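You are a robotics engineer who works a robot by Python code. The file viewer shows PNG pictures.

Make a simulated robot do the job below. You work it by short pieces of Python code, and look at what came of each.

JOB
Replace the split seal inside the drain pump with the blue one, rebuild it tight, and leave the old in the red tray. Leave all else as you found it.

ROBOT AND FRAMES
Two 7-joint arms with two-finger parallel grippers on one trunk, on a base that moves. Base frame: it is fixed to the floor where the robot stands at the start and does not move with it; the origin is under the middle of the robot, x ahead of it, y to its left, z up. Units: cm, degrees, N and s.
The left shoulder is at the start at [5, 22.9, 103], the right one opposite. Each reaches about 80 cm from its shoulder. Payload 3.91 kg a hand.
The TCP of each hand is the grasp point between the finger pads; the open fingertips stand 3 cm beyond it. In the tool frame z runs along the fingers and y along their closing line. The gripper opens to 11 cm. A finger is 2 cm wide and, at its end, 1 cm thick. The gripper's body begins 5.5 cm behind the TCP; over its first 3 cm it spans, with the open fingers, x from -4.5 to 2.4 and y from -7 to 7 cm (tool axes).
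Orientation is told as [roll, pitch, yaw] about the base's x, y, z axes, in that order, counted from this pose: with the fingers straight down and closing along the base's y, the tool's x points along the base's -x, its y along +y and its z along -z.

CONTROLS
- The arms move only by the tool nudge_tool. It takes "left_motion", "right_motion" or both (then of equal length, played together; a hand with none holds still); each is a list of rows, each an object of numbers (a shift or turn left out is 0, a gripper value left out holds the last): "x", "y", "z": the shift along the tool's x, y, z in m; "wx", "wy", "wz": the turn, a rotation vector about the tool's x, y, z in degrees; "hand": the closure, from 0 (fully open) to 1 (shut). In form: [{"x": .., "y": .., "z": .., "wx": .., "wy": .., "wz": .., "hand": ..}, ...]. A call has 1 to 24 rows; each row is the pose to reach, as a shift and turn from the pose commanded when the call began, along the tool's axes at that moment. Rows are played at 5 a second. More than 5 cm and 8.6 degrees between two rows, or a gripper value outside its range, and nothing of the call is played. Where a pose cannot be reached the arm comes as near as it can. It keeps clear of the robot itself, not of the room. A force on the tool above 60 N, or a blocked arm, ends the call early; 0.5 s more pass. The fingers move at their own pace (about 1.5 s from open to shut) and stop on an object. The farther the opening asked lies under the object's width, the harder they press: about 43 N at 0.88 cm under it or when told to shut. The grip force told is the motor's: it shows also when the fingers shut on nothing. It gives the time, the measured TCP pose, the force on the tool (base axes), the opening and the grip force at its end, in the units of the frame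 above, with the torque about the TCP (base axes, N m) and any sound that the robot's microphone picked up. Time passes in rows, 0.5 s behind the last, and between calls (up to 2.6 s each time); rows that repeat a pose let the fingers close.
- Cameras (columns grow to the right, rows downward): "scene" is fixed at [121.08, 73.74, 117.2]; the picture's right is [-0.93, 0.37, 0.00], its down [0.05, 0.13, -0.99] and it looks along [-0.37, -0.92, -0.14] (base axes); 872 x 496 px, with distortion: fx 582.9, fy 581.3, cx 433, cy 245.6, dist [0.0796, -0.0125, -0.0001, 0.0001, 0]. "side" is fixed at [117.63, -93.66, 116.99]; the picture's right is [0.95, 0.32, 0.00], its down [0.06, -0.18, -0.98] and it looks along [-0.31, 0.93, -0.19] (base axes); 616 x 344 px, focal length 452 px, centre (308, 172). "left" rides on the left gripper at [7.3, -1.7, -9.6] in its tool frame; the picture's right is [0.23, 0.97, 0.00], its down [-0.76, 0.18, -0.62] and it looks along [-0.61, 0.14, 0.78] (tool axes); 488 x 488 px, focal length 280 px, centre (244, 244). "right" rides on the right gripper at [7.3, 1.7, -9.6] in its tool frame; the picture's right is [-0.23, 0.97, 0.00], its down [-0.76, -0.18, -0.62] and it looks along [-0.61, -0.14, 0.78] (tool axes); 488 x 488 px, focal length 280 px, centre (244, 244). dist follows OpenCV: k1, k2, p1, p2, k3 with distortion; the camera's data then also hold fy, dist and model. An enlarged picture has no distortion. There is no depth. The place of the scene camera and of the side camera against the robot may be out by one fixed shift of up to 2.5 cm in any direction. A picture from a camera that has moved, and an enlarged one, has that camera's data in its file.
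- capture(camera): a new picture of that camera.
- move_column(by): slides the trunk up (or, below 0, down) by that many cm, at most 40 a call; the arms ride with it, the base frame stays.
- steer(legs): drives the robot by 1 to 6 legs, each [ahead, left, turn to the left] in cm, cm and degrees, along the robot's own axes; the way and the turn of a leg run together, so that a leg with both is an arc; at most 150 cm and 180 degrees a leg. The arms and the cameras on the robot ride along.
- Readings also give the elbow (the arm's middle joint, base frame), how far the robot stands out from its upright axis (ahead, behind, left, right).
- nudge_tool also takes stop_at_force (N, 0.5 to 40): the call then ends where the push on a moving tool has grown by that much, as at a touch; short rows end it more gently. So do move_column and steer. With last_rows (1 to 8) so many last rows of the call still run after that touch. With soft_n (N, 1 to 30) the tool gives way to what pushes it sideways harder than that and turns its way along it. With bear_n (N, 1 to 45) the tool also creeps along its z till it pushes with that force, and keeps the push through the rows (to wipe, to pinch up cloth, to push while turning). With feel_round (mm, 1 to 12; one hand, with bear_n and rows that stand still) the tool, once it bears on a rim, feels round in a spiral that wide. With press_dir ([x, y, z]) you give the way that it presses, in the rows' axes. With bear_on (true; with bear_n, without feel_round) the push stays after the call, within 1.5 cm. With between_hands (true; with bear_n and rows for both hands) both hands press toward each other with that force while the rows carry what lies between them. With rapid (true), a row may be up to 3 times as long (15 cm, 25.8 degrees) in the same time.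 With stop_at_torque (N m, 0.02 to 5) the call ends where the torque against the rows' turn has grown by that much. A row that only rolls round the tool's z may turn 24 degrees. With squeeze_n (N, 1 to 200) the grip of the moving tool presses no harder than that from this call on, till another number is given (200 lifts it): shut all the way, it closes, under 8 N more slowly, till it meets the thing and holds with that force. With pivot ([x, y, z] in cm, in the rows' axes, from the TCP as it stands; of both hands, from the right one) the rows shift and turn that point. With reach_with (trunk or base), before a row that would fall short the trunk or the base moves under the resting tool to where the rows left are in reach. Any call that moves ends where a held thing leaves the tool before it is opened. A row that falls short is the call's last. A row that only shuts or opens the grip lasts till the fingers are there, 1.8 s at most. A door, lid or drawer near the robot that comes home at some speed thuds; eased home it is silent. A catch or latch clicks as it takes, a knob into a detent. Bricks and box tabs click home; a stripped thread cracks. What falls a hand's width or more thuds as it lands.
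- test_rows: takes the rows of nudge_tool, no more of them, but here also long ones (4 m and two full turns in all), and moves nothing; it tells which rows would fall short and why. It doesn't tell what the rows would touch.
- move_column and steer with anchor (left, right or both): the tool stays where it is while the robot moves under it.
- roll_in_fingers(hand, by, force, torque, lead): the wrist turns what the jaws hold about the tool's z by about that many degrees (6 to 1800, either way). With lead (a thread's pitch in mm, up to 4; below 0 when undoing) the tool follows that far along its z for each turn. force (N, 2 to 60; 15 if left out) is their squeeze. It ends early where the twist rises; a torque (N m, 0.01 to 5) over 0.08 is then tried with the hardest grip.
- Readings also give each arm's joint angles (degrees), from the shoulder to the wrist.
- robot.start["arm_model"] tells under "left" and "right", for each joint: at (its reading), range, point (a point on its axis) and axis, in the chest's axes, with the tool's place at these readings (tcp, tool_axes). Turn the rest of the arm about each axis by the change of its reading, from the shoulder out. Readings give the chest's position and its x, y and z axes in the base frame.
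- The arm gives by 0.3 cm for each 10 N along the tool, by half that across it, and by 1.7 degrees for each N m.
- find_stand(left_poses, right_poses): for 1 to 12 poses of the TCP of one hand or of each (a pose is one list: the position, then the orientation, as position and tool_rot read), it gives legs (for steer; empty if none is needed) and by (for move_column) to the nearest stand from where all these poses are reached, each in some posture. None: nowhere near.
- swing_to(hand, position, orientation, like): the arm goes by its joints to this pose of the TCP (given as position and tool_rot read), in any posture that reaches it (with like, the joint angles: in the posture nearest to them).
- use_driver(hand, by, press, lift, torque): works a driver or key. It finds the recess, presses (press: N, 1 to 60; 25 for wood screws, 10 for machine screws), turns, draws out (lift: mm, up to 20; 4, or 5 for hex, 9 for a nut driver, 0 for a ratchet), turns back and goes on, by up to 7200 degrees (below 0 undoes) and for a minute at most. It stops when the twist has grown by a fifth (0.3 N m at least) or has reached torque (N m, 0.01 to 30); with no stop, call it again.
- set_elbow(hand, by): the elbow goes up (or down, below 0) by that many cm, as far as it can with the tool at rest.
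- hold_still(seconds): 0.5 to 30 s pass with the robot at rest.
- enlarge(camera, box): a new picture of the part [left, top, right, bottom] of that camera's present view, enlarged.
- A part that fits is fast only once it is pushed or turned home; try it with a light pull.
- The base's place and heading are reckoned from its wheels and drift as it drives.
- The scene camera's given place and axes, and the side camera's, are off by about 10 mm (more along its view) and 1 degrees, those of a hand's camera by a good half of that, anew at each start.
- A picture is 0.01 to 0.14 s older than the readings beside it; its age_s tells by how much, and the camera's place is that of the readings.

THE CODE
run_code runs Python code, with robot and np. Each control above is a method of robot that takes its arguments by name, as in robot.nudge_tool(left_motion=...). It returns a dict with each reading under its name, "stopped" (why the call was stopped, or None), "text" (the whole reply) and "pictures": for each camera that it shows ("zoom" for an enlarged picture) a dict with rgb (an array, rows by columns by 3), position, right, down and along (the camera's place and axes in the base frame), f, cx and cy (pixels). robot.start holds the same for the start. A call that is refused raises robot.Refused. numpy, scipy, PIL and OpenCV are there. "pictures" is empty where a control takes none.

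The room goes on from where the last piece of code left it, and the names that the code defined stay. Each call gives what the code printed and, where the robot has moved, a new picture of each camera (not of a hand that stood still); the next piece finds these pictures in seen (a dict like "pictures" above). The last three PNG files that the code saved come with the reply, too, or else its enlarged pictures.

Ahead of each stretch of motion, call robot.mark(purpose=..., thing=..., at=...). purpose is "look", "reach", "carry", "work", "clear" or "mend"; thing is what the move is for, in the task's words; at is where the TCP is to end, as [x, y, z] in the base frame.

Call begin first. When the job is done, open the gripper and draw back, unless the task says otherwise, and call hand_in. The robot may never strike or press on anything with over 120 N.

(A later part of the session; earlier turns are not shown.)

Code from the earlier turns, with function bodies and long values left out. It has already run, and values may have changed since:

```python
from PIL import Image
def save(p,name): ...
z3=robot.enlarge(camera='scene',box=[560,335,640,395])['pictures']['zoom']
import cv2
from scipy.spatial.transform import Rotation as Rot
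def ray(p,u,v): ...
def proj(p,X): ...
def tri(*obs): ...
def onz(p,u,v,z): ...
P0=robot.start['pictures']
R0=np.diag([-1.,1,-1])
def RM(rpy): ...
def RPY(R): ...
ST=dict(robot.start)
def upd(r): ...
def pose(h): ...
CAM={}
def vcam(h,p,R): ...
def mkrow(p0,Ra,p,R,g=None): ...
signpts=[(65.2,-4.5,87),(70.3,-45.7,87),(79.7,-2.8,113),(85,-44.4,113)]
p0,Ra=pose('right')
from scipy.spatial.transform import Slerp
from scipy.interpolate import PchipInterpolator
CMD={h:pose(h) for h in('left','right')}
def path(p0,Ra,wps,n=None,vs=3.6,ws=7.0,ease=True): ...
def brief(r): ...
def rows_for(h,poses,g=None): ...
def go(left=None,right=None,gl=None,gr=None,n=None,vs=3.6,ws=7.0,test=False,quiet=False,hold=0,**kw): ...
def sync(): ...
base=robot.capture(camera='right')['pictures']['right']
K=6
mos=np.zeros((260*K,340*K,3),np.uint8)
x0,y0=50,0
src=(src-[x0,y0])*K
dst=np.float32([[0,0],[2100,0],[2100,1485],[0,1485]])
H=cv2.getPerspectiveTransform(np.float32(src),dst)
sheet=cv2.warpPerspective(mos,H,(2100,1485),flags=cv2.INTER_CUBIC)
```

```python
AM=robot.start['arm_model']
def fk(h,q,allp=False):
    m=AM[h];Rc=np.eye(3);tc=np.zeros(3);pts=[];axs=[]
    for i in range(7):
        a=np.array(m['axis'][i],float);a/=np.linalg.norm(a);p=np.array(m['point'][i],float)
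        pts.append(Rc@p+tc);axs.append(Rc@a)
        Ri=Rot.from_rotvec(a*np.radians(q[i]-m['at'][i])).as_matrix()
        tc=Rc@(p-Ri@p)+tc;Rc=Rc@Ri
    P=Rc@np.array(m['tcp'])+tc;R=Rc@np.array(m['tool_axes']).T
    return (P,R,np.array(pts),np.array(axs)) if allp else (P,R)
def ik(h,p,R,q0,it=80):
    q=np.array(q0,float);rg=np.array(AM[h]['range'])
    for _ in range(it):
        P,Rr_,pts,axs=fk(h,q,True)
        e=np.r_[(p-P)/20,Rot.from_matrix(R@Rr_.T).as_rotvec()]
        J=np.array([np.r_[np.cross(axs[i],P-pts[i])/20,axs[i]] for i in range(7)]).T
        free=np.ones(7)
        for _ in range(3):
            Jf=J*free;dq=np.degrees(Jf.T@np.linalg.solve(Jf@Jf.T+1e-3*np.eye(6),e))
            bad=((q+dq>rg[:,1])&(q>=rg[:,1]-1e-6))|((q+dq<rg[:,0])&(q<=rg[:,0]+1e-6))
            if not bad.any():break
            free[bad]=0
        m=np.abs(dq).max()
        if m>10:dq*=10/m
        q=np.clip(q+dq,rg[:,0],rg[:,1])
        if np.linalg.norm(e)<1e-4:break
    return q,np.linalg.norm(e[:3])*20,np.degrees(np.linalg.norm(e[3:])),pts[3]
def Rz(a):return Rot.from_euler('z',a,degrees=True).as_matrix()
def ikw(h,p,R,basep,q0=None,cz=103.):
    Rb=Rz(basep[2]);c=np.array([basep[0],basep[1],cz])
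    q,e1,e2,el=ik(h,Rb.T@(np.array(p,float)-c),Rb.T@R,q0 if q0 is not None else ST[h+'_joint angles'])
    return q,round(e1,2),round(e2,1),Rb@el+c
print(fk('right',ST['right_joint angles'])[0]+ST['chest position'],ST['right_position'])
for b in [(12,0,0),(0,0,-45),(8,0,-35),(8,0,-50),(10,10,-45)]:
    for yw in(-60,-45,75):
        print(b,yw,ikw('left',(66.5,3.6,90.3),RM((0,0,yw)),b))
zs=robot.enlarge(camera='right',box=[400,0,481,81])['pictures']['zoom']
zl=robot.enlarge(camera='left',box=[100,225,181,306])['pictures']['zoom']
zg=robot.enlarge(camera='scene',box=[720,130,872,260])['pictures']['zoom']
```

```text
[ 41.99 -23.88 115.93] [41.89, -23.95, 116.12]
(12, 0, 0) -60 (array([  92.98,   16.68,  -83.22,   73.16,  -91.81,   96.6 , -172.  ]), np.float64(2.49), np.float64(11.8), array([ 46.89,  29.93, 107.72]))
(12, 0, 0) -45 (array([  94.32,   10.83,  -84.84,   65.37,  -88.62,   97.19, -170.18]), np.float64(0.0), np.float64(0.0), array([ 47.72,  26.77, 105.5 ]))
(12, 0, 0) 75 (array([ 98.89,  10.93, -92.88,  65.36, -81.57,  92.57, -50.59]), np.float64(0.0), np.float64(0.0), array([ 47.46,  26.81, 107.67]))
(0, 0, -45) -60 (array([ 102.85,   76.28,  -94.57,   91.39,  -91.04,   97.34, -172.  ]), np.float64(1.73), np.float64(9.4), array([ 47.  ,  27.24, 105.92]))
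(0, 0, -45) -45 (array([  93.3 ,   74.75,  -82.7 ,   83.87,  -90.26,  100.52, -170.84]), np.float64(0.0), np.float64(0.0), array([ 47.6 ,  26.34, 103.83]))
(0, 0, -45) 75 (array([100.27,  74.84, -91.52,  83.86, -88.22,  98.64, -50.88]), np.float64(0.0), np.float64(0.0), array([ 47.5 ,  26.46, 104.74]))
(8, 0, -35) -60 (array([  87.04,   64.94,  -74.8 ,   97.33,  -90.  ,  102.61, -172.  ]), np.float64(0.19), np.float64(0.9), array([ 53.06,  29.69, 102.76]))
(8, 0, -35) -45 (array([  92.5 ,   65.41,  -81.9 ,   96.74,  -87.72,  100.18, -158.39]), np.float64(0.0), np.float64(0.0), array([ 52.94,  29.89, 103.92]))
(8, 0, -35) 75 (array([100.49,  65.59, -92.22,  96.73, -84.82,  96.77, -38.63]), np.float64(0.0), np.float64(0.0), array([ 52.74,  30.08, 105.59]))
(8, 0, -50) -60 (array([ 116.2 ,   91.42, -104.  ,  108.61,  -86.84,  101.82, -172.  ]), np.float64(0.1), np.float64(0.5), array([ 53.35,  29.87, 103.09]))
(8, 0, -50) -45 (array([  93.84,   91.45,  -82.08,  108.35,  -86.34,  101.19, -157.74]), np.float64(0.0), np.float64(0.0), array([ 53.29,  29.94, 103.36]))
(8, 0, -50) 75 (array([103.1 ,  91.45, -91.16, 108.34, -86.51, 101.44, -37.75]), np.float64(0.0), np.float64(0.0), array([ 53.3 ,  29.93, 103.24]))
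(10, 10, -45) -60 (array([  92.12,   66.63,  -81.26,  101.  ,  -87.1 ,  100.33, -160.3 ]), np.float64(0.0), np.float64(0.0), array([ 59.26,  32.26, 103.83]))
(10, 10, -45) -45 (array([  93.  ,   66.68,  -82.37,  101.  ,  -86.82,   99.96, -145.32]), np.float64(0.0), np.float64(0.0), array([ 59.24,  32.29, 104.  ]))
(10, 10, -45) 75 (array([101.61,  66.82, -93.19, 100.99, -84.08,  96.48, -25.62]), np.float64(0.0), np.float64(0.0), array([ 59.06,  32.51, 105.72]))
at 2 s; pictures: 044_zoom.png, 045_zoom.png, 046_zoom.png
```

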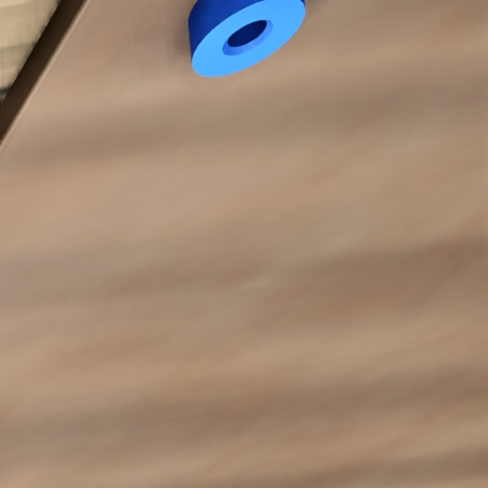

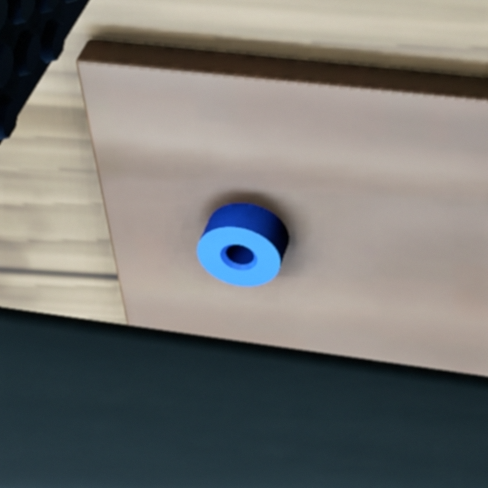

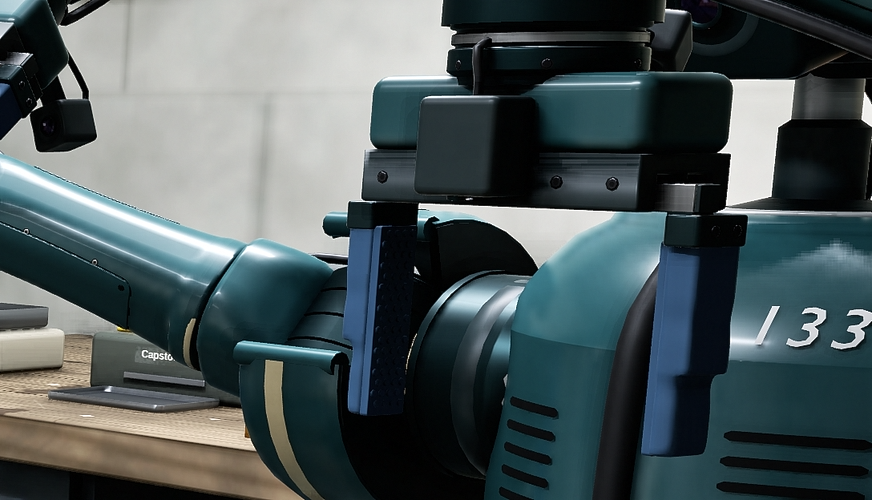

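```python
print('seal top',tri((z3,395,209),(zl,239,255),(zs,247,37)))
print('seal top L,R',tri((zl,239,255),(zs,247,37)), 'scene,L',tri((z3,395,209),(zl,239,255)),'scene,R',tri((z3,395,209),(zs,247,37)))
def projN(p,X):
    d=X-p['position'];c=np.stack([d@p['right'],d@p['down'],d@p['along']],-1)
    x,y=c[...,0]/c[...,2],c[...,1]/c[...,2]
    if p.get('dist') is not None:
        k=p['dist'];r2=x*x+y*y;s=1+k[0]*r2+k[1]*r2*r2;s=np.where(r2>1.5,9,s);x,y=x*s,y*s
    u=p['cx']+p['f']*x;v=p['cy']+p.get('fy',p['f'])*y
    u=np.where(c[...,2]>0,u,-99)
    return u.astype(np.float32),v.astype(np.float32)
def plan(p,z,xr,yr,s,grid=None):
    xs=np.arange(xr[1],xr[0],-1/s);ys=np.arange(yr[1],yr[0],-1/s)
    X,Y=np.meshgrid(xs,ys,indexing='ij')
    u,v=projN(p,np.stack([X,Y,np.full_like(X,z)],-1))
    im=cv2.remap(np.asarray(p['rgb']).astype(np.uint8),u,v,cv2.INTER_LINEAR)
    if grid:
        for x in np.arange(np.ceil(xr[0]/grid)*grid,xr[1],grid):
            r_=int((xr[1]-x)*s);cv2.line(im,(0,r_),(im.shape[1],r_),(255,255,0),1);cv2.putText(im,'%g'%x,(2,r_-2),0,0.4,(255,255,0))
        for y in np.arange(np.ceil(yr[0]/grid)*grid,yr[1],grid):
            c_=int((yr[1]-y)*s);cv2.line(im,(c_,0),(c_,im.shape[0]),(255,255,0),1);cv2.putText(im,'%g'%y,(c_+2,12),0,0.4,(255,255,0))
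    return im
ims=[plan(p,0,(-80,320),(-260,100),1.5,50) for p in(P0['right'],P0['scene'],base)]
Image.fromarray(np.hstack(ims)).save('floor.png')
a=robot.enlarge(camera='scene',box=[500,190,872,440])['pictures']['zoom'];save(a,'a.png')
Image.fromarray(P0['right']['rgb'][150:400,0:250].astype(np.uint8)).resize((750,750),Image.LANCZOS).save('b.png')
```

```text
seal top (array([65.83,  4.02, 87.71]), [0.81, 0.22, 1.0])
seal top L,R (array([64.86,  4.15, 88.25]), [0.47, 0.47]) scene,L (array([66.37,  3.67, 87.68]), [0.22, 0.22]) scene,R (array([65.81,  4.11, 87.61]), [0.9, 0.9])
at 2 s; pictures: floor.png, a.png, b.png
```

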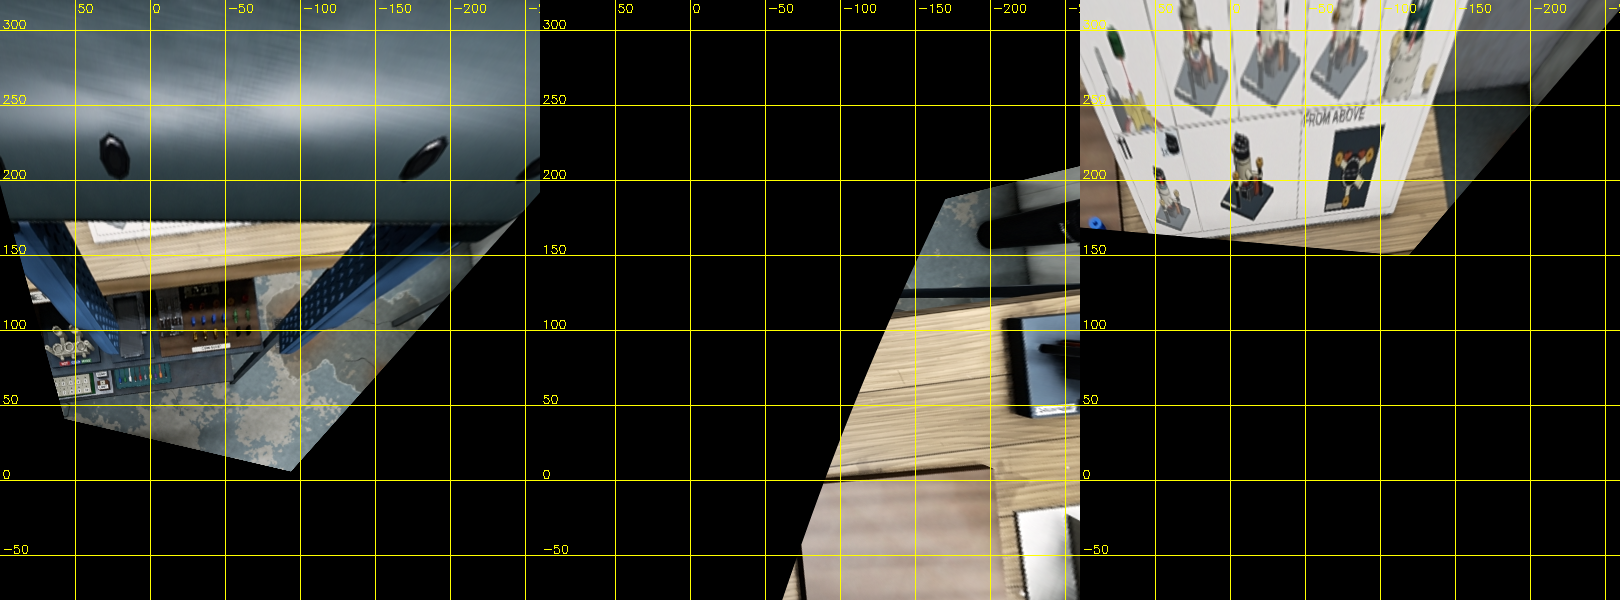

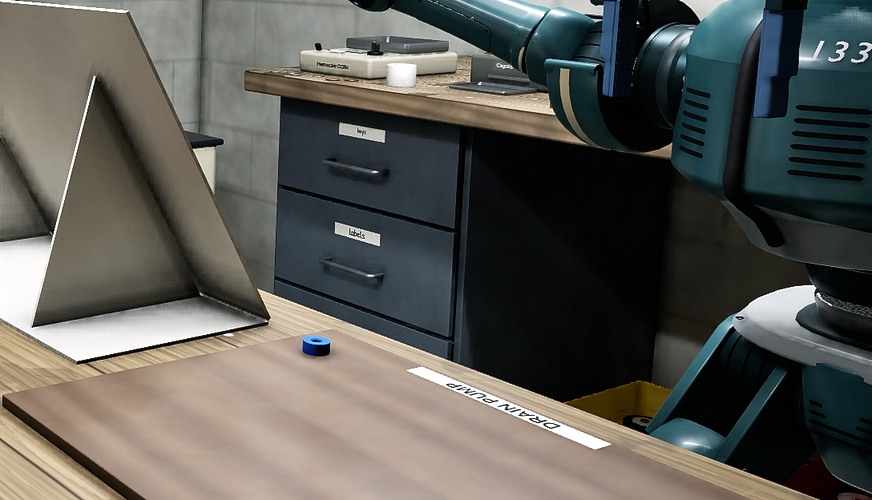

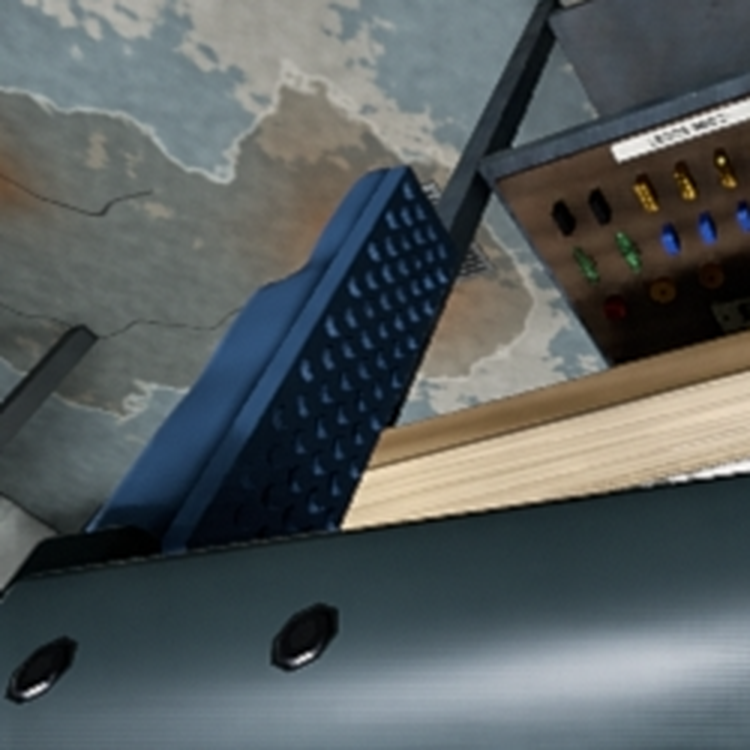

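```python
def G(w):return 1-w/11.0
robot.mark(purpose='reach',thing='blue seal',at=[66.2,3.7,90])
r=upd(robot.steer(legs=[[13,0,0]]));brief(r);sync()
r=go(left=[((66.0,4.0,95.5),RM((0,0,-30)))],gl=G(4.5))
L1=r['pictures']['left']
print(proj(L1,(66.2,3.7,87.7)))
```

```text
t 4.0 stopped: None
   left_position: [54.67, 14.2, 108.69]
   left_tool_rot: [0.0, -0.1, -0.1]
   left_contact_force: [0.3, -0.7, 0.4]
   left_moment: [0.01, 0.05, -0.02]
   left_gripper_width: 10.98
   left_finger_force: 0.1
   left_joint angles: [113.4, 33.3, -75.6, 92.5, -67.3, 115.1, -113.1]
   left_elbow: [42.3, 38.1, 114.17]
   right_position: [54.64, -24.0, 116.11]
   right_tool_rot: [-8.2, -50.1, 14.9]
   right_contact_force: [-0.8, 0.2, 0.7]
   right_moment: [-0.03, 0.0, 0.02]
   right_gripper_width: 10.99
   right_finger_force: 0.0
   right_joint angles: [130.7, 62.3, -81.1, 120.8, -91.9, 89.5, -131.6]
   right_elbow: [29.9, -49.34, 114.01]
   trunk travel left (down, up): [-25.1, 25.2]
   robot x, y, heading: [12.83, 0.16, 0.0]
   chest position: [12.73, 0.09, 103.11]
t 6.0 stopped: None
   left_position: [65.78, 3.97, 95.56]
   left_tool_rot: [0.0, 0.0, -30.0]
   left_contact_force: [-0.5, -0.2, -0.4]
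   left_moment: [0.0, 0.01, -0.01]
   left_gripper_width: 4.48
   left_finger_force: 0.1
   left_joint angles: [104.7, 12.6, -92.1, 68.2, -77.2, 96.4, -153.9]
   left_elbow: [47.73, 27.55, 110.83]
   right_position: [54.68, -24.0, 116.12]
   right_tool_rot: [-8.2, -50.1, 14.9]
   right_contact_force: [-0.1, 0.0, -0.9]
   right_moment: [-0.01, 0.0, -0.02]
   right_gripper_width: 10.99
   right_finger_force: 0.0
   right_joint angles: [130.7, 62.3, -81.1, 120.8, -91.9, 89.5, -131.6]
   right_elbow: [29.94, -49.24, 113.8]
   left joints allow a turn about the tool's z of: [10.0, -340.0]
   trunk travel left (down, up): [-25.1, 25.2]
   robot x, y, heading: [12.95, -0.16, -0.1]
   chest position: [12.77, 0.09, 103.12]
Traceback (most recent call last):
  File "code9", line 6, in <module>
    L1=r['pictures']['left']
       ~~~~~~~~~~~~~^^^^^^^^
KeyError: 'left'
at 6 s; pictures: scene, right, left, side
```

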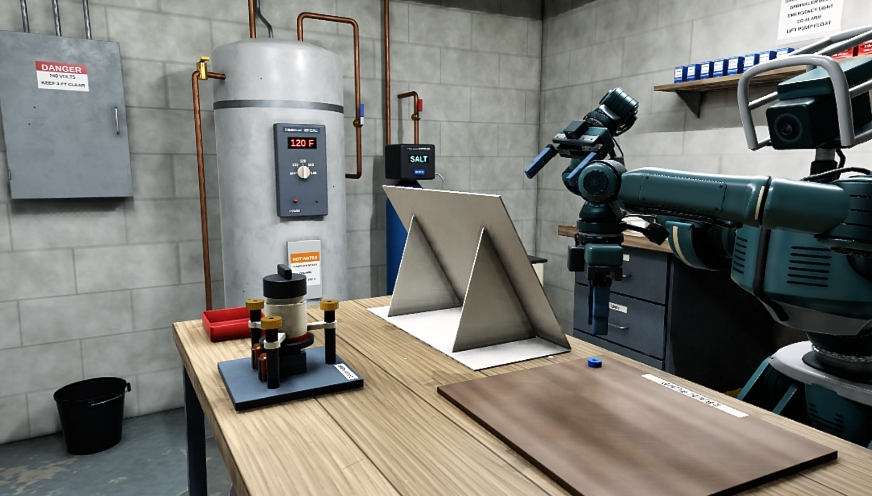

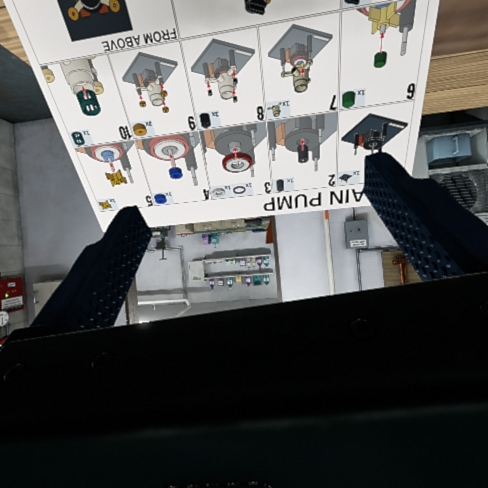

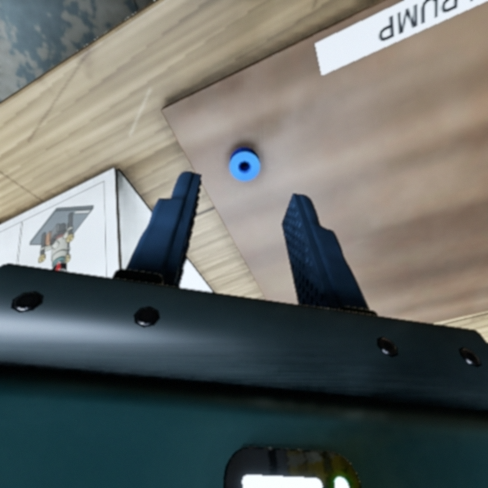

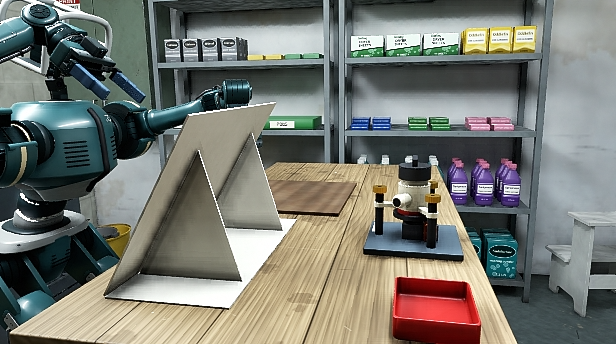

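```python
def Z(cam,box):return robot.enlarge(camera=cam,box=[int(b) for b in box])['pictures']['zoom']
def Zc(cam,X,half=41):
    p=robot.capture(camera=cam)['pictures'][cam];u,v=proj(p,X);H_,W_=p['rgb'].shape[:2];hw=half*W_/H_
    u=np.clip(u,hw,W_-hw);v=np.clip(v,half,H_-half)
    return Z(cam,[u-hw,v-half,u+hw,v+half])
def show(p,name,s=2,pts=None):
    im=cv2.resize(np.asarray(p['rgb']).astype(np.uint8),None,fx=s,fy=s,interpolation=cv2.INTER_CUBIC)
    if pts is not None:
        for X in pts:
            u,v=proj(p,X)*s
            cv2.circle(im,(int(round(u)),int(round(v))),2,(255,0,255),-1)
    Image.fromarray(im).save(name)
L1=seen['left'];pL1=pose('left')
print({a:b for a,b in L1.items() if a!='rgb'})
p,R=pL1;w=ST['left_gripper_width']
tips=[p+R@np.array([sx,sy*w/2,3.]) for sx in(1,-1) for sy in(-1,1)]
print([proj(L1,t) for t in tips])
zl1=Z('left',[165,110,325,270]);show(zl1,'a.png',2,tips+[(66.2,3.7,87.7)])
zs1=Z('scene',[530,290,670,375]);show(zs1,'b.png',1.5,tips+[(66.2,3.7,87.7)])
Image.fromarray(P0['left']['rgb'][130:290,80:400].astype(np.uint8)).resize((1280,640),Image.BICUBIC).save('c.png')
```

```text
{'position': array([ 58.71,   6.  , 105.07]), 'right': array([0.29, 0.96, 0.  ]), 'down': array([ 0.75, -0.23,  0.62]), 'along': array([ 0.59, -0.18, -0.78]), 'f': 279.6, 'cx': 244.0, 'cy': 244.0, 'age_s': 0.026}
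[array([205.62, 177.99]), array([294.04, 196.49]), array([200.24, 212.56]), array([281.87, 228.17])]
at 6 s; pictures: a.png, b.png, c.png
```

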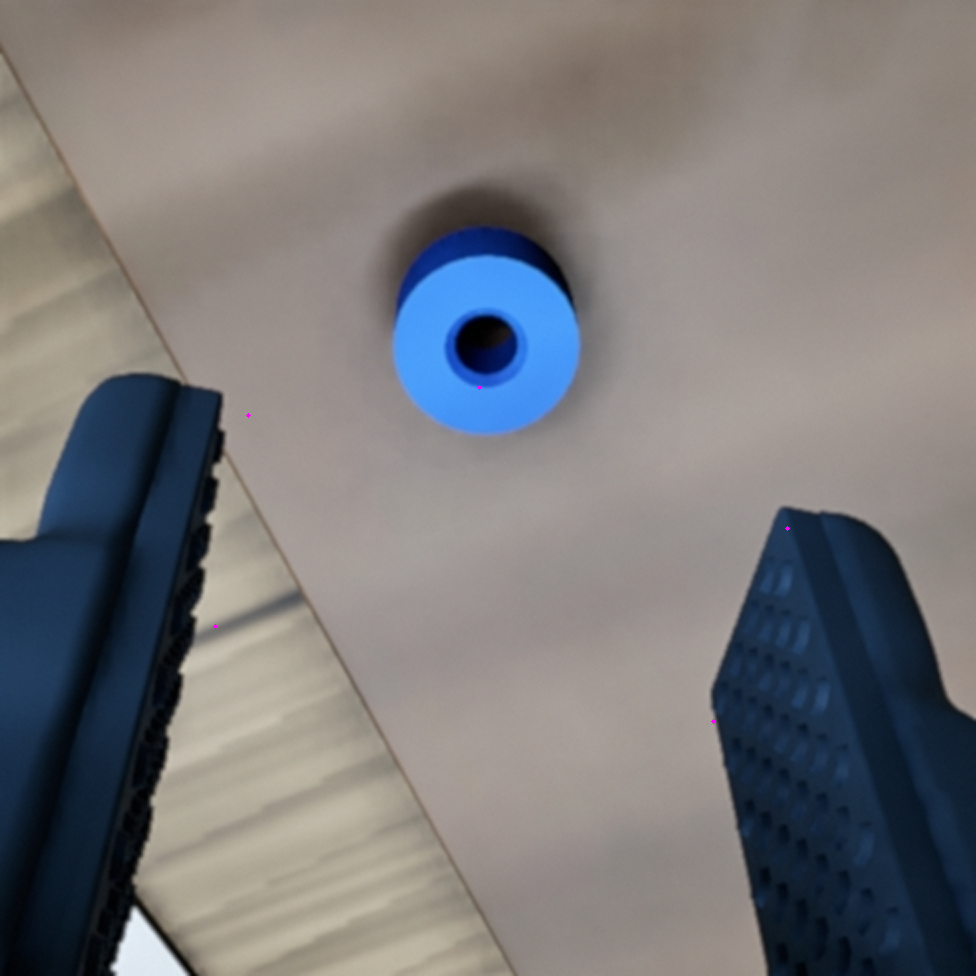

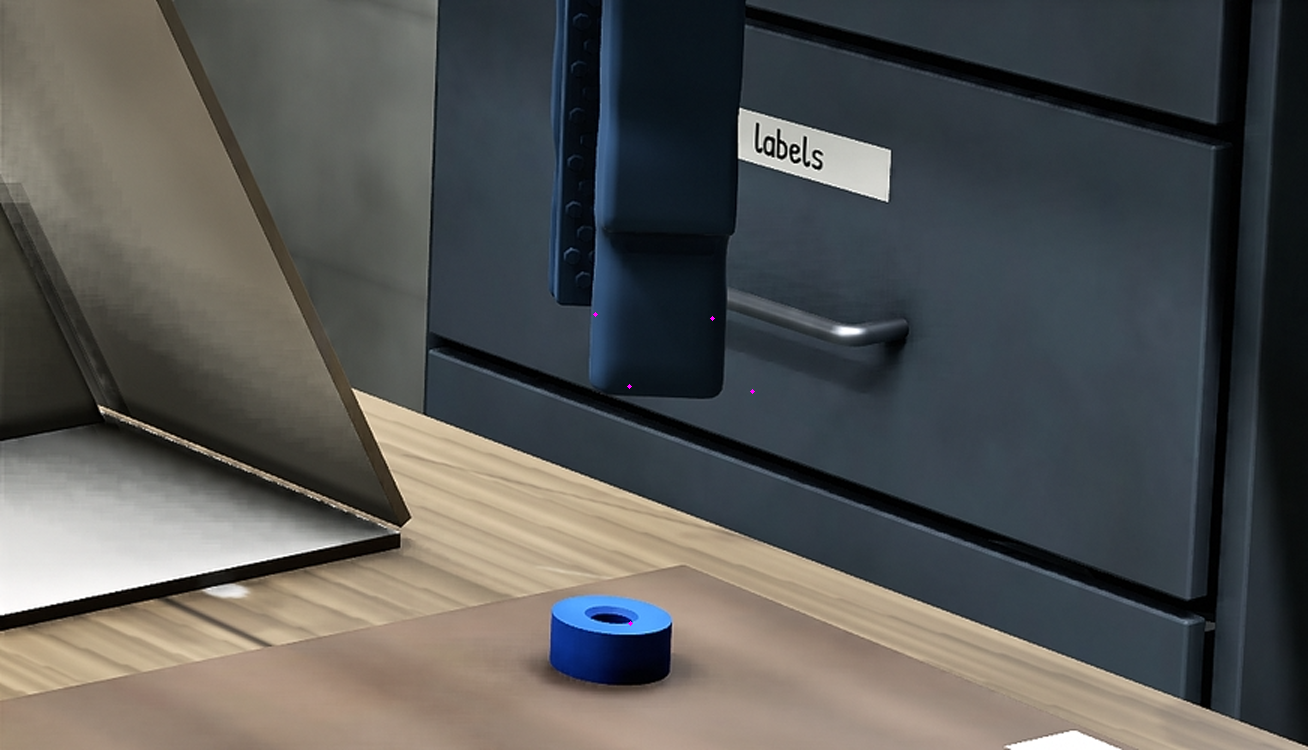

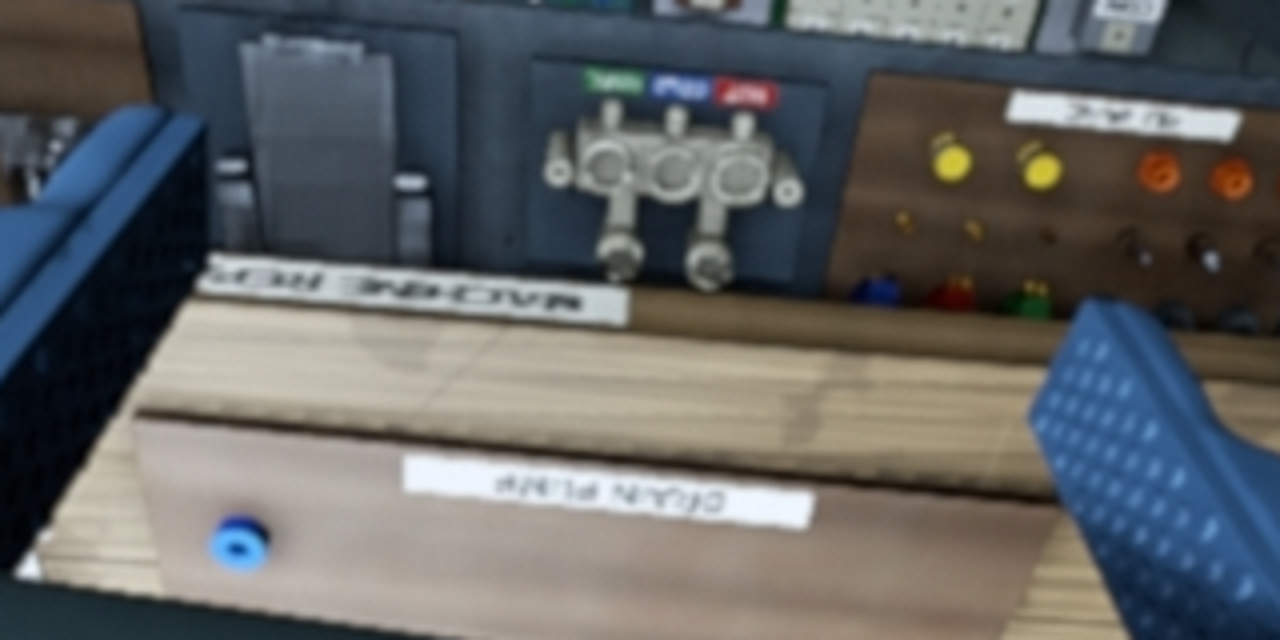

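```python
from scipy.optimize import least_squares
def axes(p):
    A=np.array([p['right'],p['down'],p['along']],float).T
    U,_,Vt=np.linalg.svd(A);return U@Vt
def corr(p,e,extra=None):
    """e: 3 shifts (cm) and 3 turns (deg) in the camera's own axes"""
    A=axes(p);q=dict(p);q['position']=np.array(p['position'])+A@e[:3]
    A=A@Rot.from_rotvec(np.radians(e[3:6])).as_matrix()
    if extra is not None:
        q['position']=q['position']+extra[:3];A=Rot.from_rotvec(np.radians(extra[3:6])).as_matrix()@A
    q['right'],q['down'],q['along']=A.T;return q
NOM={'left':dict(position=np.array([7.3,-1.7,-9.6]),right=np.array([0.2275,0.9738,0]),down=np.array([-0.7614,0.1779,-0.6234]),along=np.array([-0.607,0.1418,0.7819])),
     'right':dict(position=np.array([7.3,1.7,-9.6]),right=np.array([-0.2275,0.9738,0]),down=np.array([-0.7614,-0.1779,-0.6234]),along=np.array([-0.607,-0.1418,0.7819]))}
def toolcam(h,p):
    q=dict(p);q.update(NOM[h]);return q
def tool_of(h,p):
    R=axes(p)@axes(NOM[h]).T
    return np.array(p['position'])-R@NOM[h]['position'],R
print(tool_of('left',L1)[0],RPY(tool_of('left',L1)[1]),tool_of('left',P0['left'])[0],RPY(tool_of('left',P0['left'])[1]))
L0=P0['left']
fo=[(zl1,4.48,1,-1,111,196.5),(zl1,4.48,1,1,391,254),(zl1,4.48,-1,1,356,346),(L0,10.98,1,-1,131.75,160.3),(L0,10.98,1,1,352,204.3),(L0,10.98,-1,1,337.5,233)]
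# features: seal top, mat corner, label corner
feat={'seal':[(zl1,243.3,172.5),(zl,239,255)],'matc':[(L1,162.3,110),(zl,77.5,60)],'lab':[(L1,314.5,43),(L0,180.5,244.3)],'lab2':[(L1,322,76),(L0,181.3,252.5)]}
names=list(feat)
def res(x):
    e=x[:6];dw,hx,tz=x[6:9];ex=x[9:15];r=[e[:3]/0.4,e[3:]/0.6,[(dw-0.05)/0.05,(hx-0.95)/0.05,(tz-3)/0.05],ex[:3]/0.2,ex[3:]/0.12]
    for p,w,sx,sy,u,v in fo:
        r.append((proj(corr(toolcam('left',p),e),[sx*hx,sy*(w/2+dw),tz])-[u,v])/(p['f']/279.6)/0.5)
    for i,nm in enumerate(names):
        X=x[15+3*i:18+3*i]
        for j,(p,u,v) in enumerate(feat[nm]):
            r.append((proj(corr(p,e,ex if j else None),X)-[u,v])/(p['f']/279.6)/0.5)
    Xs=x[15:].reshape(-1,3)
    r.append([(Xs[1,2]-Xs[2,2])/0.05,(Xs[1,2]-Xs[3,2])/0.05,(Xs[0,2]-Xs[1,2]-0.85)/0.1])
    return np.concatenate(r)
x0=np.r_[np.zeros(6),0.05,0.95,3,np.zeros(6),np.concatenate([tri(*feat[n])[0] for n in names])]
s=least_squares(res,x0);print(s.x[:15],s.x[15:].reshape(-1,3),s.cost);print(s.fun)
EL=s.x[:6].copy()
c=corr(zl1,EL)
for z in(87.3,87.7,88.1,88.5):
    print(z,onz(c,243.3,172.5,z),np.linalg.norm(onz(c,196.5,172.5,z)-onz(c,290,172.5,z)))
# scene: finger tip to seal, relative
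cs=zs1
f_near=p+R@np.array([0,w/2+0.6,3]);
o,d=ray(cs,657/1.5,394/1.5);t=(f_near-o)@d;off=f_near-(o+d*t);print('scene offset',off)
cs=dict(zs1);cs['position']=zs1['position']+off
print(tri((cs,611/1.5,614/1.5),(c,243.3,172.5)))
print('dia',121/1.5/zs1['f']*((np.array([66,4,87.7])-zs1['position'])@zs1['along']), 'h',(683-634)/1.5/zs1['f']*((np.array([66,4,87.7])-zs1['position'])@zs1['along']))
```

```text
[65.86  3.82 95.46] [  0.06   0.12 -30.19] [ 41.88  14.18 108.53] [-0.04 -0.01  0.06]
[-0.04  0.28  0.16  0.11 -0.02  0.75  0.08  0.94  3.   -0.03  0.04 -0.08
  0.    0.02  0.02] [[66.13  3.83 87.54]
 [61.5   0.04 86.7 ]
 [61.01  9.38 86.72]
 [62.67  9.56 86.69]] 4.297582546881906
[-0.1   0.7   0.4   0.18 -0.03  1.25  0.58 -0.14  0.01 -0.17  0.2  -0.41
  0.    0.14  0.15  0.05 -0.03 -0.34 -0.9   0.25 -0.69  0.04  0.23  0.63
  0.9  -0.68  0.54  0.07 -0.05 -0.2   0.07 -0.26 -0.09  0.35  0.6   0.01
  0.24  0.37 -0.95  0.15 -0.07 -0.48  0.14 -0.43  0.16 -0.09]
87.3 [66.23  3.8  87.3 ] 2.0431997834506976
87.7 [66.07  3.85 87.7 ] 1.9973297066665305
88.1 [65.91  3.89 88.1 ] 1.9514596298823617
88.5 [65.74  3.94 88.5 ] 1.9055895530981852
scene offset [-0.48  0.39 -0.02]
(array([66.  ,  3.88, 87.82]), [0.02, 0.02])
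dia 2.0818463259077835 h 0.8430617352849701
at 6 s; pictures: none, as the robot has not moved
```

```python
def grip(h,w,n=1,quiet=False,**kw):
    r=upd(robot.nudge_tool(**{h+'_motion':[dict(hand=float(np.clip(G(w),0,1)))]*n},**kw))
    if not quiet:sb(r,h)
    return r
def sb(r,h):
    keep=(h+'_position',h+'_tool_rot',h+'_contact_force',h+'_moment',h+'_gripper_width',h+'_finger_force')
    out=[];other=[]
    for l in r['text'].split('\n'):
        if l.startswith(keep):out.append(l.replace(h+'_',''))
        elif not l.startswith(('clock','chest','stands out','left_','right_','trunk','robot x','left joints','right joints')):other.append(l)
    print('t',r.get('clock'),h,'|',' '.join(out),'| stopped:',r.get('stopped'),'|',' ; '.join(other))
pc,Rc=CMD['left']
robot.mark(purpose='reach',thing='blue seal',at=[66.1,3.9,90.0])
r=go(left=[(pc+[0.2,0.04,-5.45],Rc)],gl=G(3.2),n=6,stop_at_force=5,quiet=True);sb(r,'left')
zl2=Z('left',[165,110,325,270]);show(zl2,'a.png',2)
zs2=Z('scene',[555,330,635,376]);show(zs2,'b.png',1)
```

```text
t 8.7 left | position: [66.21, 4.21, 90.07] tool_rot: [0.0, 0.0, -30.0] contact_force: [-0.2, 0.6, -0.2] moment: [-0.03, 0.01, 0.01] gripper_width: 3.19 finger_force: 0.0 | stopped: None |
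at 9 s; pictures: scene, left, side, a.png, b.png
```

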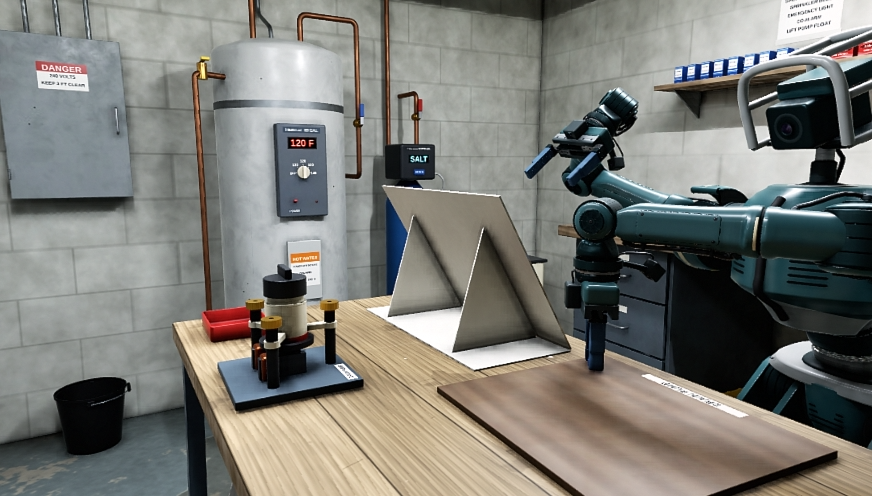

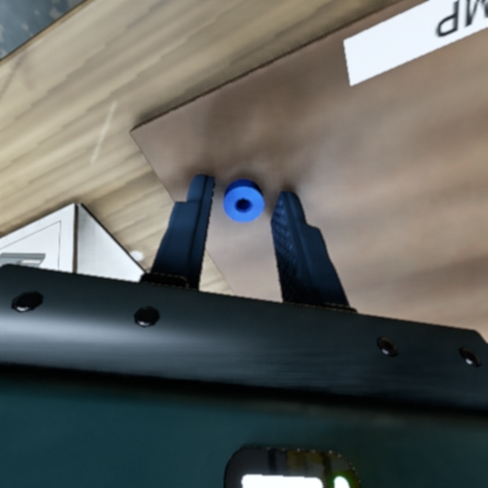

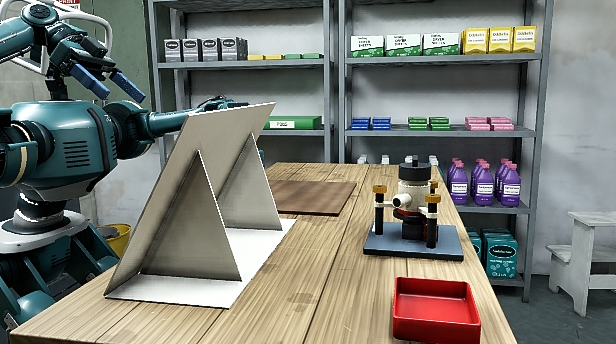

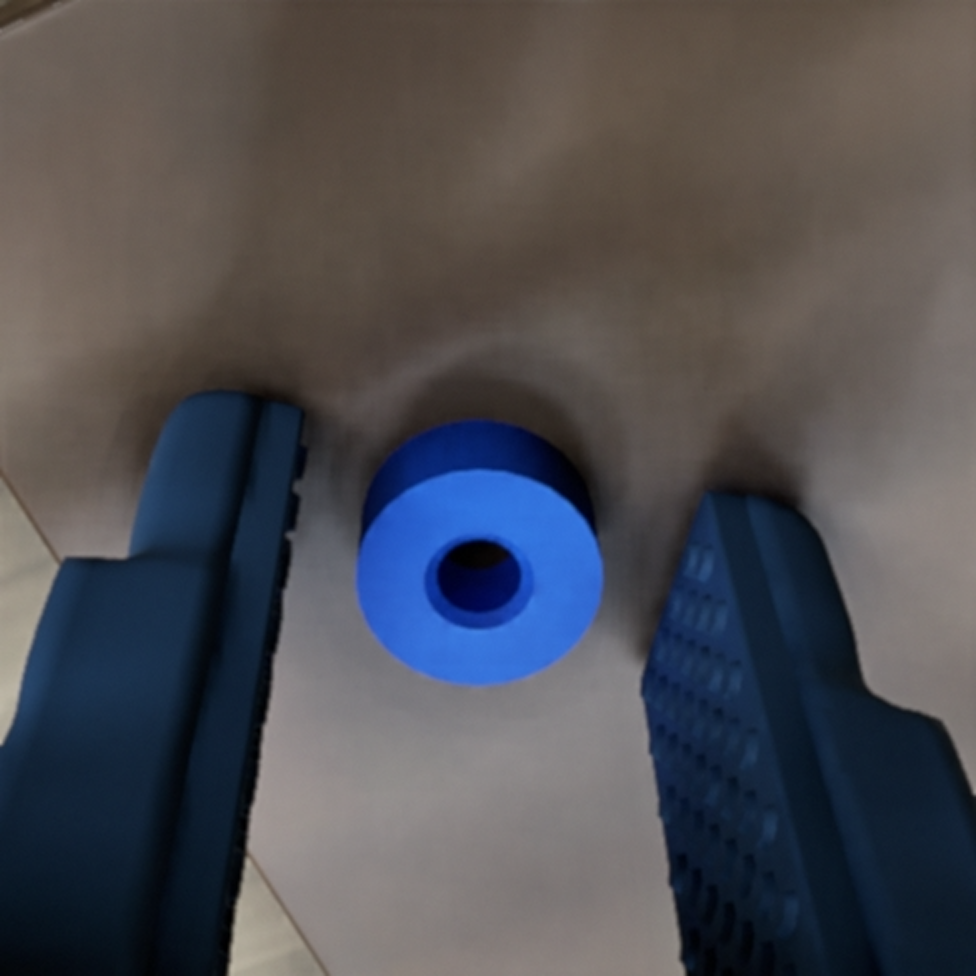

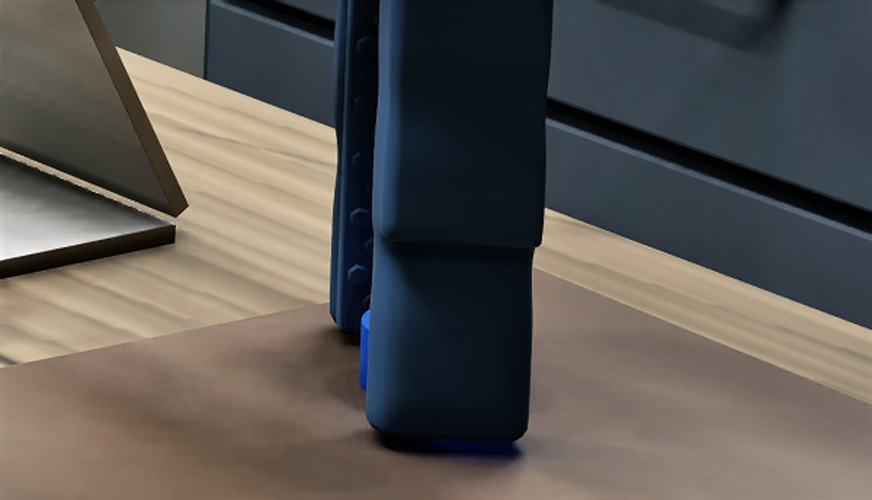

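```python
def intool(h,p,u,v,z,e):
    return onz(corr(toolcam(h,p),e),u,v,z)
print([intool('left',zl2,240,289,z,EL) for z in(2.2,2.3,2.4)], np.linalg.norm(intool('left',zl2,178.5,289,2.3,EL)-intool('left',zl2,302,289,2.3,EL)))
r=grip('left',0,squeeze_n=20)
robot.mark(purpose='carry',thing='blue seal',at=[51,16,108])
pc,Rc=CMD['left']
r=go(left=[(pc+[-0.5,0.3,6],Rc),((51,16,108),RM((0,0,0)))],quiet=True);sb(r,'left')
zl3=Z('left',[165,110,325,270]);show(zl3,'a.png',2)
```

```text
[array([ 0.2 , -0.07,  2.2 ]), array([ 0.14, -0.06,  2.3 ]), array([ 0.08, -0.05,  2.4 ])] 1.9877776157220828
t 10.0 left | position: [66.21, 4.21, 90.06] tool_rot: [0.1, 0.0, -30.0] contact_force: [-0.1, -0.1, 0.4] moment: [0.02, -0.03, -0.01] gripper_width: 1.89 finger_force: 20.3 | stopped: None | 
t 12.7 left | position: [50.84, 16.09, 107.88] tool_rot: [-0.1, -0.2, 0.1] contact_force: [-0.6, -0.2, 0.0] moment: [0.02, -0.02, 0.01] gripper_width: 1.89 finger_force: 20.8 | stopped: None |
at 13 s; pictures: scene, left, side, a.png
```

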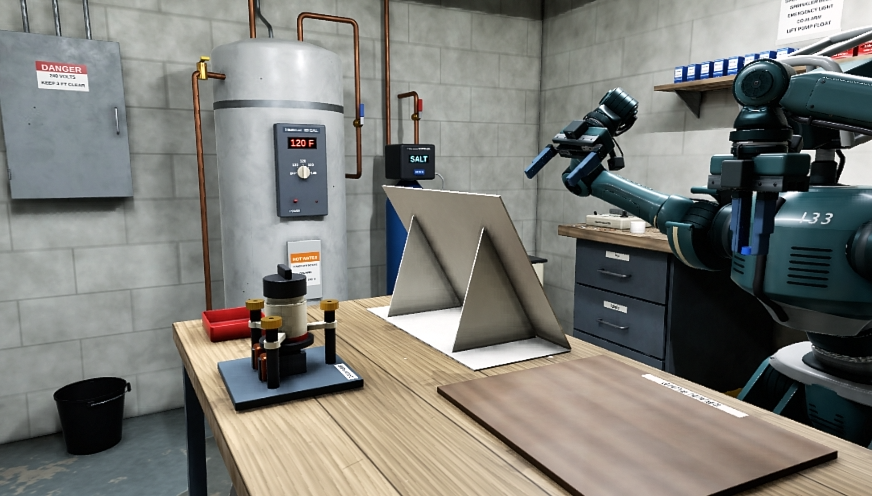

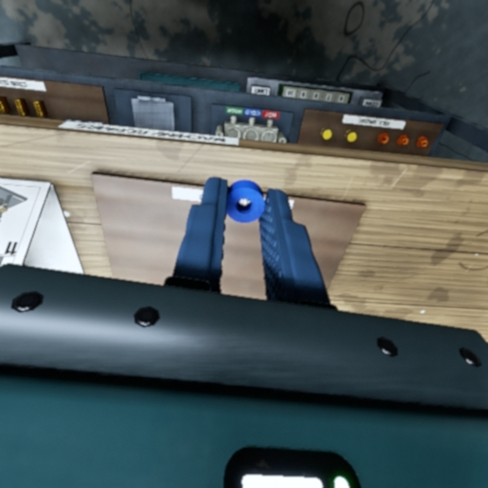

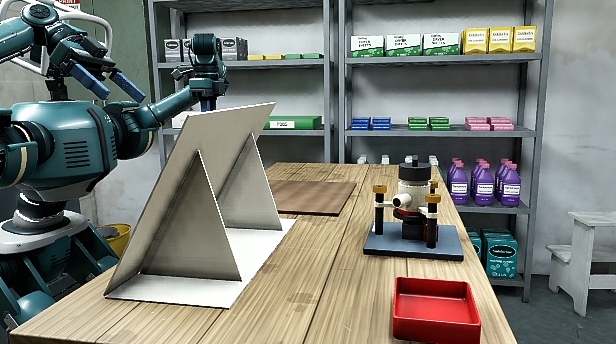

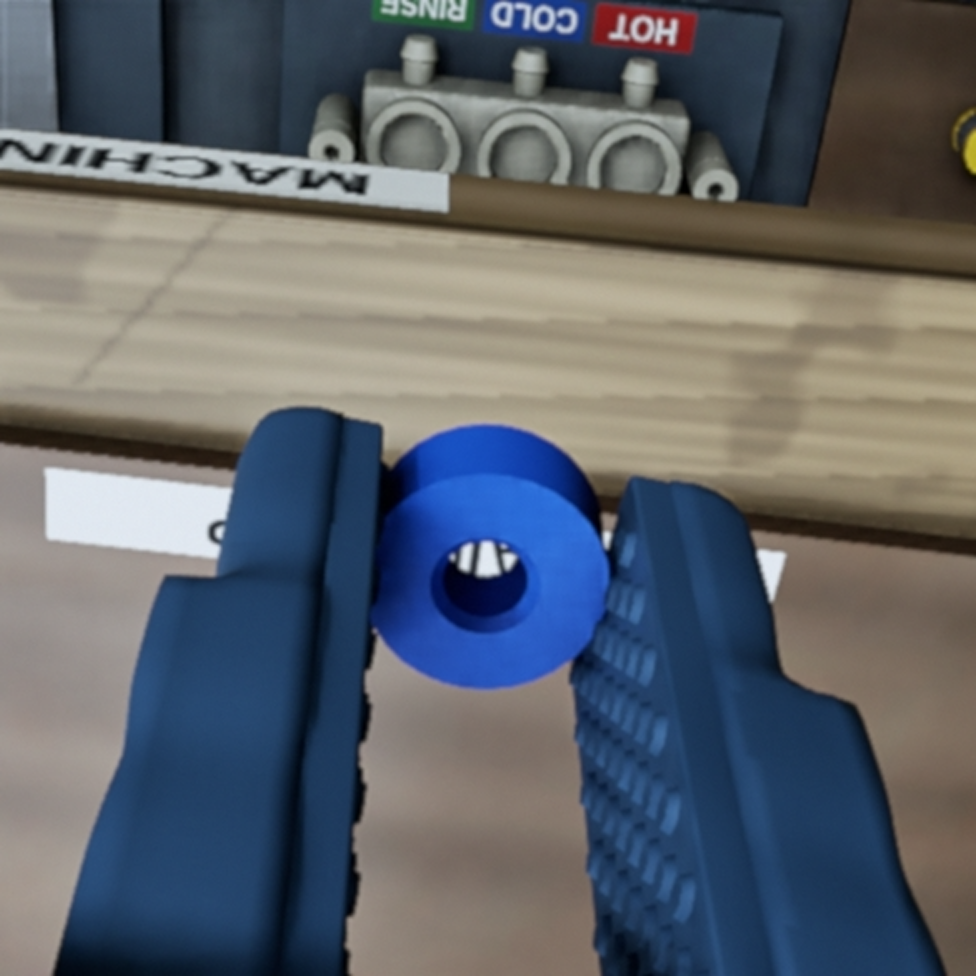

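```python
robot.mark(purpose='carry',thing='blue seal, round the table to the drain pump',at=[120,-22,108])
r=upd(robot.steer(legs=[[1,-63,7.3]]));brief(r);sync()
```

```text
t 18.6 stopped: None
   left_position: [53.03, -43.48, 107.95]
   left_tool_rot: [0.0, -0.2, 5.9]
   left_contact_force: [0.1, 0.2, -0.4]
   left_moment: [-0.01, -0.01, 0.0]
   left_gripper_width: 1.89
   left_finger_force: 20.3
   left_joint angles: [125.7, 40.7, -89.6, 102.4, -57.7, 106.3, -113.3]
   left_elbow: [37.78, -19.65, 117.57]
   right_position: [60.88, -83.0, 116.05]
   right_tool_rot: [-8.0, -50.2, 20.9]
   right_contact_force: [-0.2, -0.9, 0.1]
   right_moment: [0.02, -0.03, 0.02]
   right_gripper_width: 10.99
   right_finger_force: 0.0
   right_joint angles: [130.8, 62.3, -81.1, 120.7, -91.8, 89.6, -131.6]
   right_elbow: [38.53, -110.82, 113.82]
   trunk travel left (down, up): [-25.0, 25.3]
   robot x, y, heading: [16.84, -63.6, 5.9]
   chest position: [16.76, -63.28, 103.05]
at 19 s; pictures: scene, right, left, side
```

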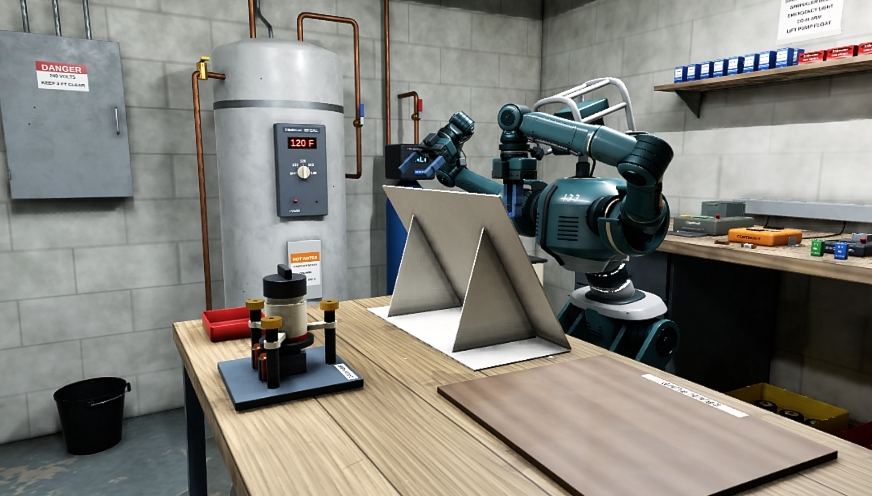

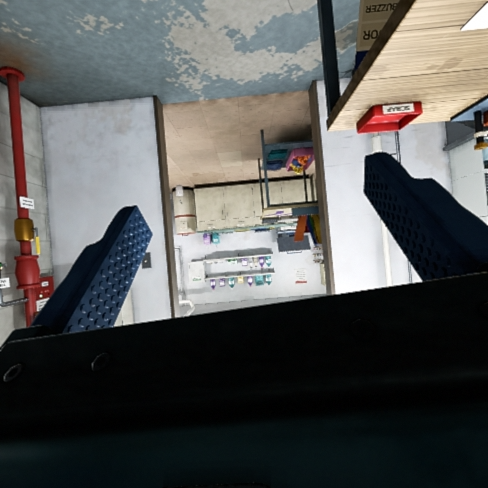

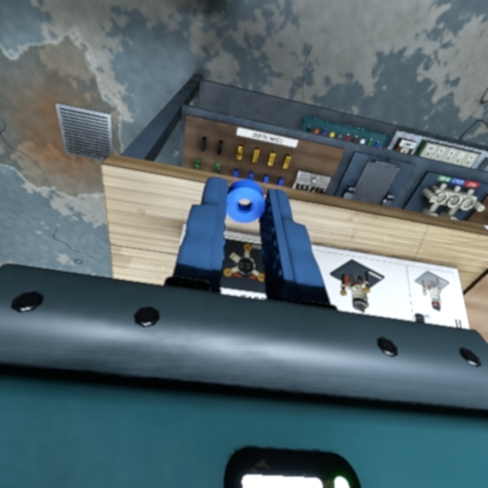

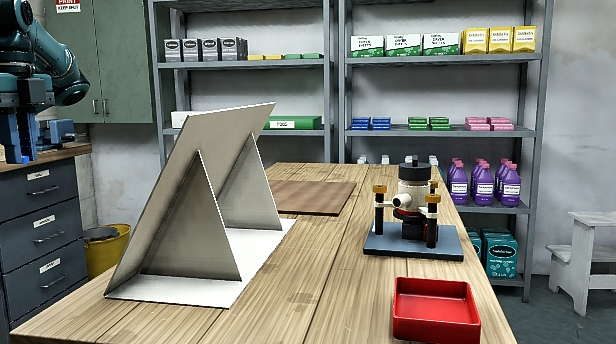

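```python
r=upd(robot.steer(legs=[[0,-78,91.4],[0,-62,0]]));brief(r);sync()
```

```text
t 31.1 stopped: None
   left_position: [113.95, -66.17, 107.95]
   left_tool_rot: [0.0, -0.2, 93.5]
   left_contact_force: [0.5, -0.6, 1.0]
   left_moment: [0.01, 0.0, 0.0]
   left_gripper_width: 1.88
   left_finger_force: 20.4
   left_joint angles: [125.7, 40.7, -89.6, 102.4, -57.7, 106.3, -113.3]
   left_elbow: [89.13, -80.58, 117.14]
   right_position: [153.55, -60.02, 116.13]
   right_tool_rot: [-8.0, -50.0, 108.4]
   right_contact_force: [-0.2, -0.2, 0.3]
   right_moment: [-0.01, -0.02, 0.03]
   right_gripper_width: 10.99
   right_finger_force: 0.1
   right_joint angles: [130.8, 62.3, -81.1, 120.7, -91.8, 89.6, -131.6]
   right_elbow: [180.46, -83.25, 113.63]
   trunk travel left (down, up): [-25.0, 25.3]
   robot x, y, heading: [132.2, -103.34, 93.5]
   chest position: [132.26, -103.19, 103.1]
   cut short: leg 1
at 31 s; pictures: scene, right, left, side
```

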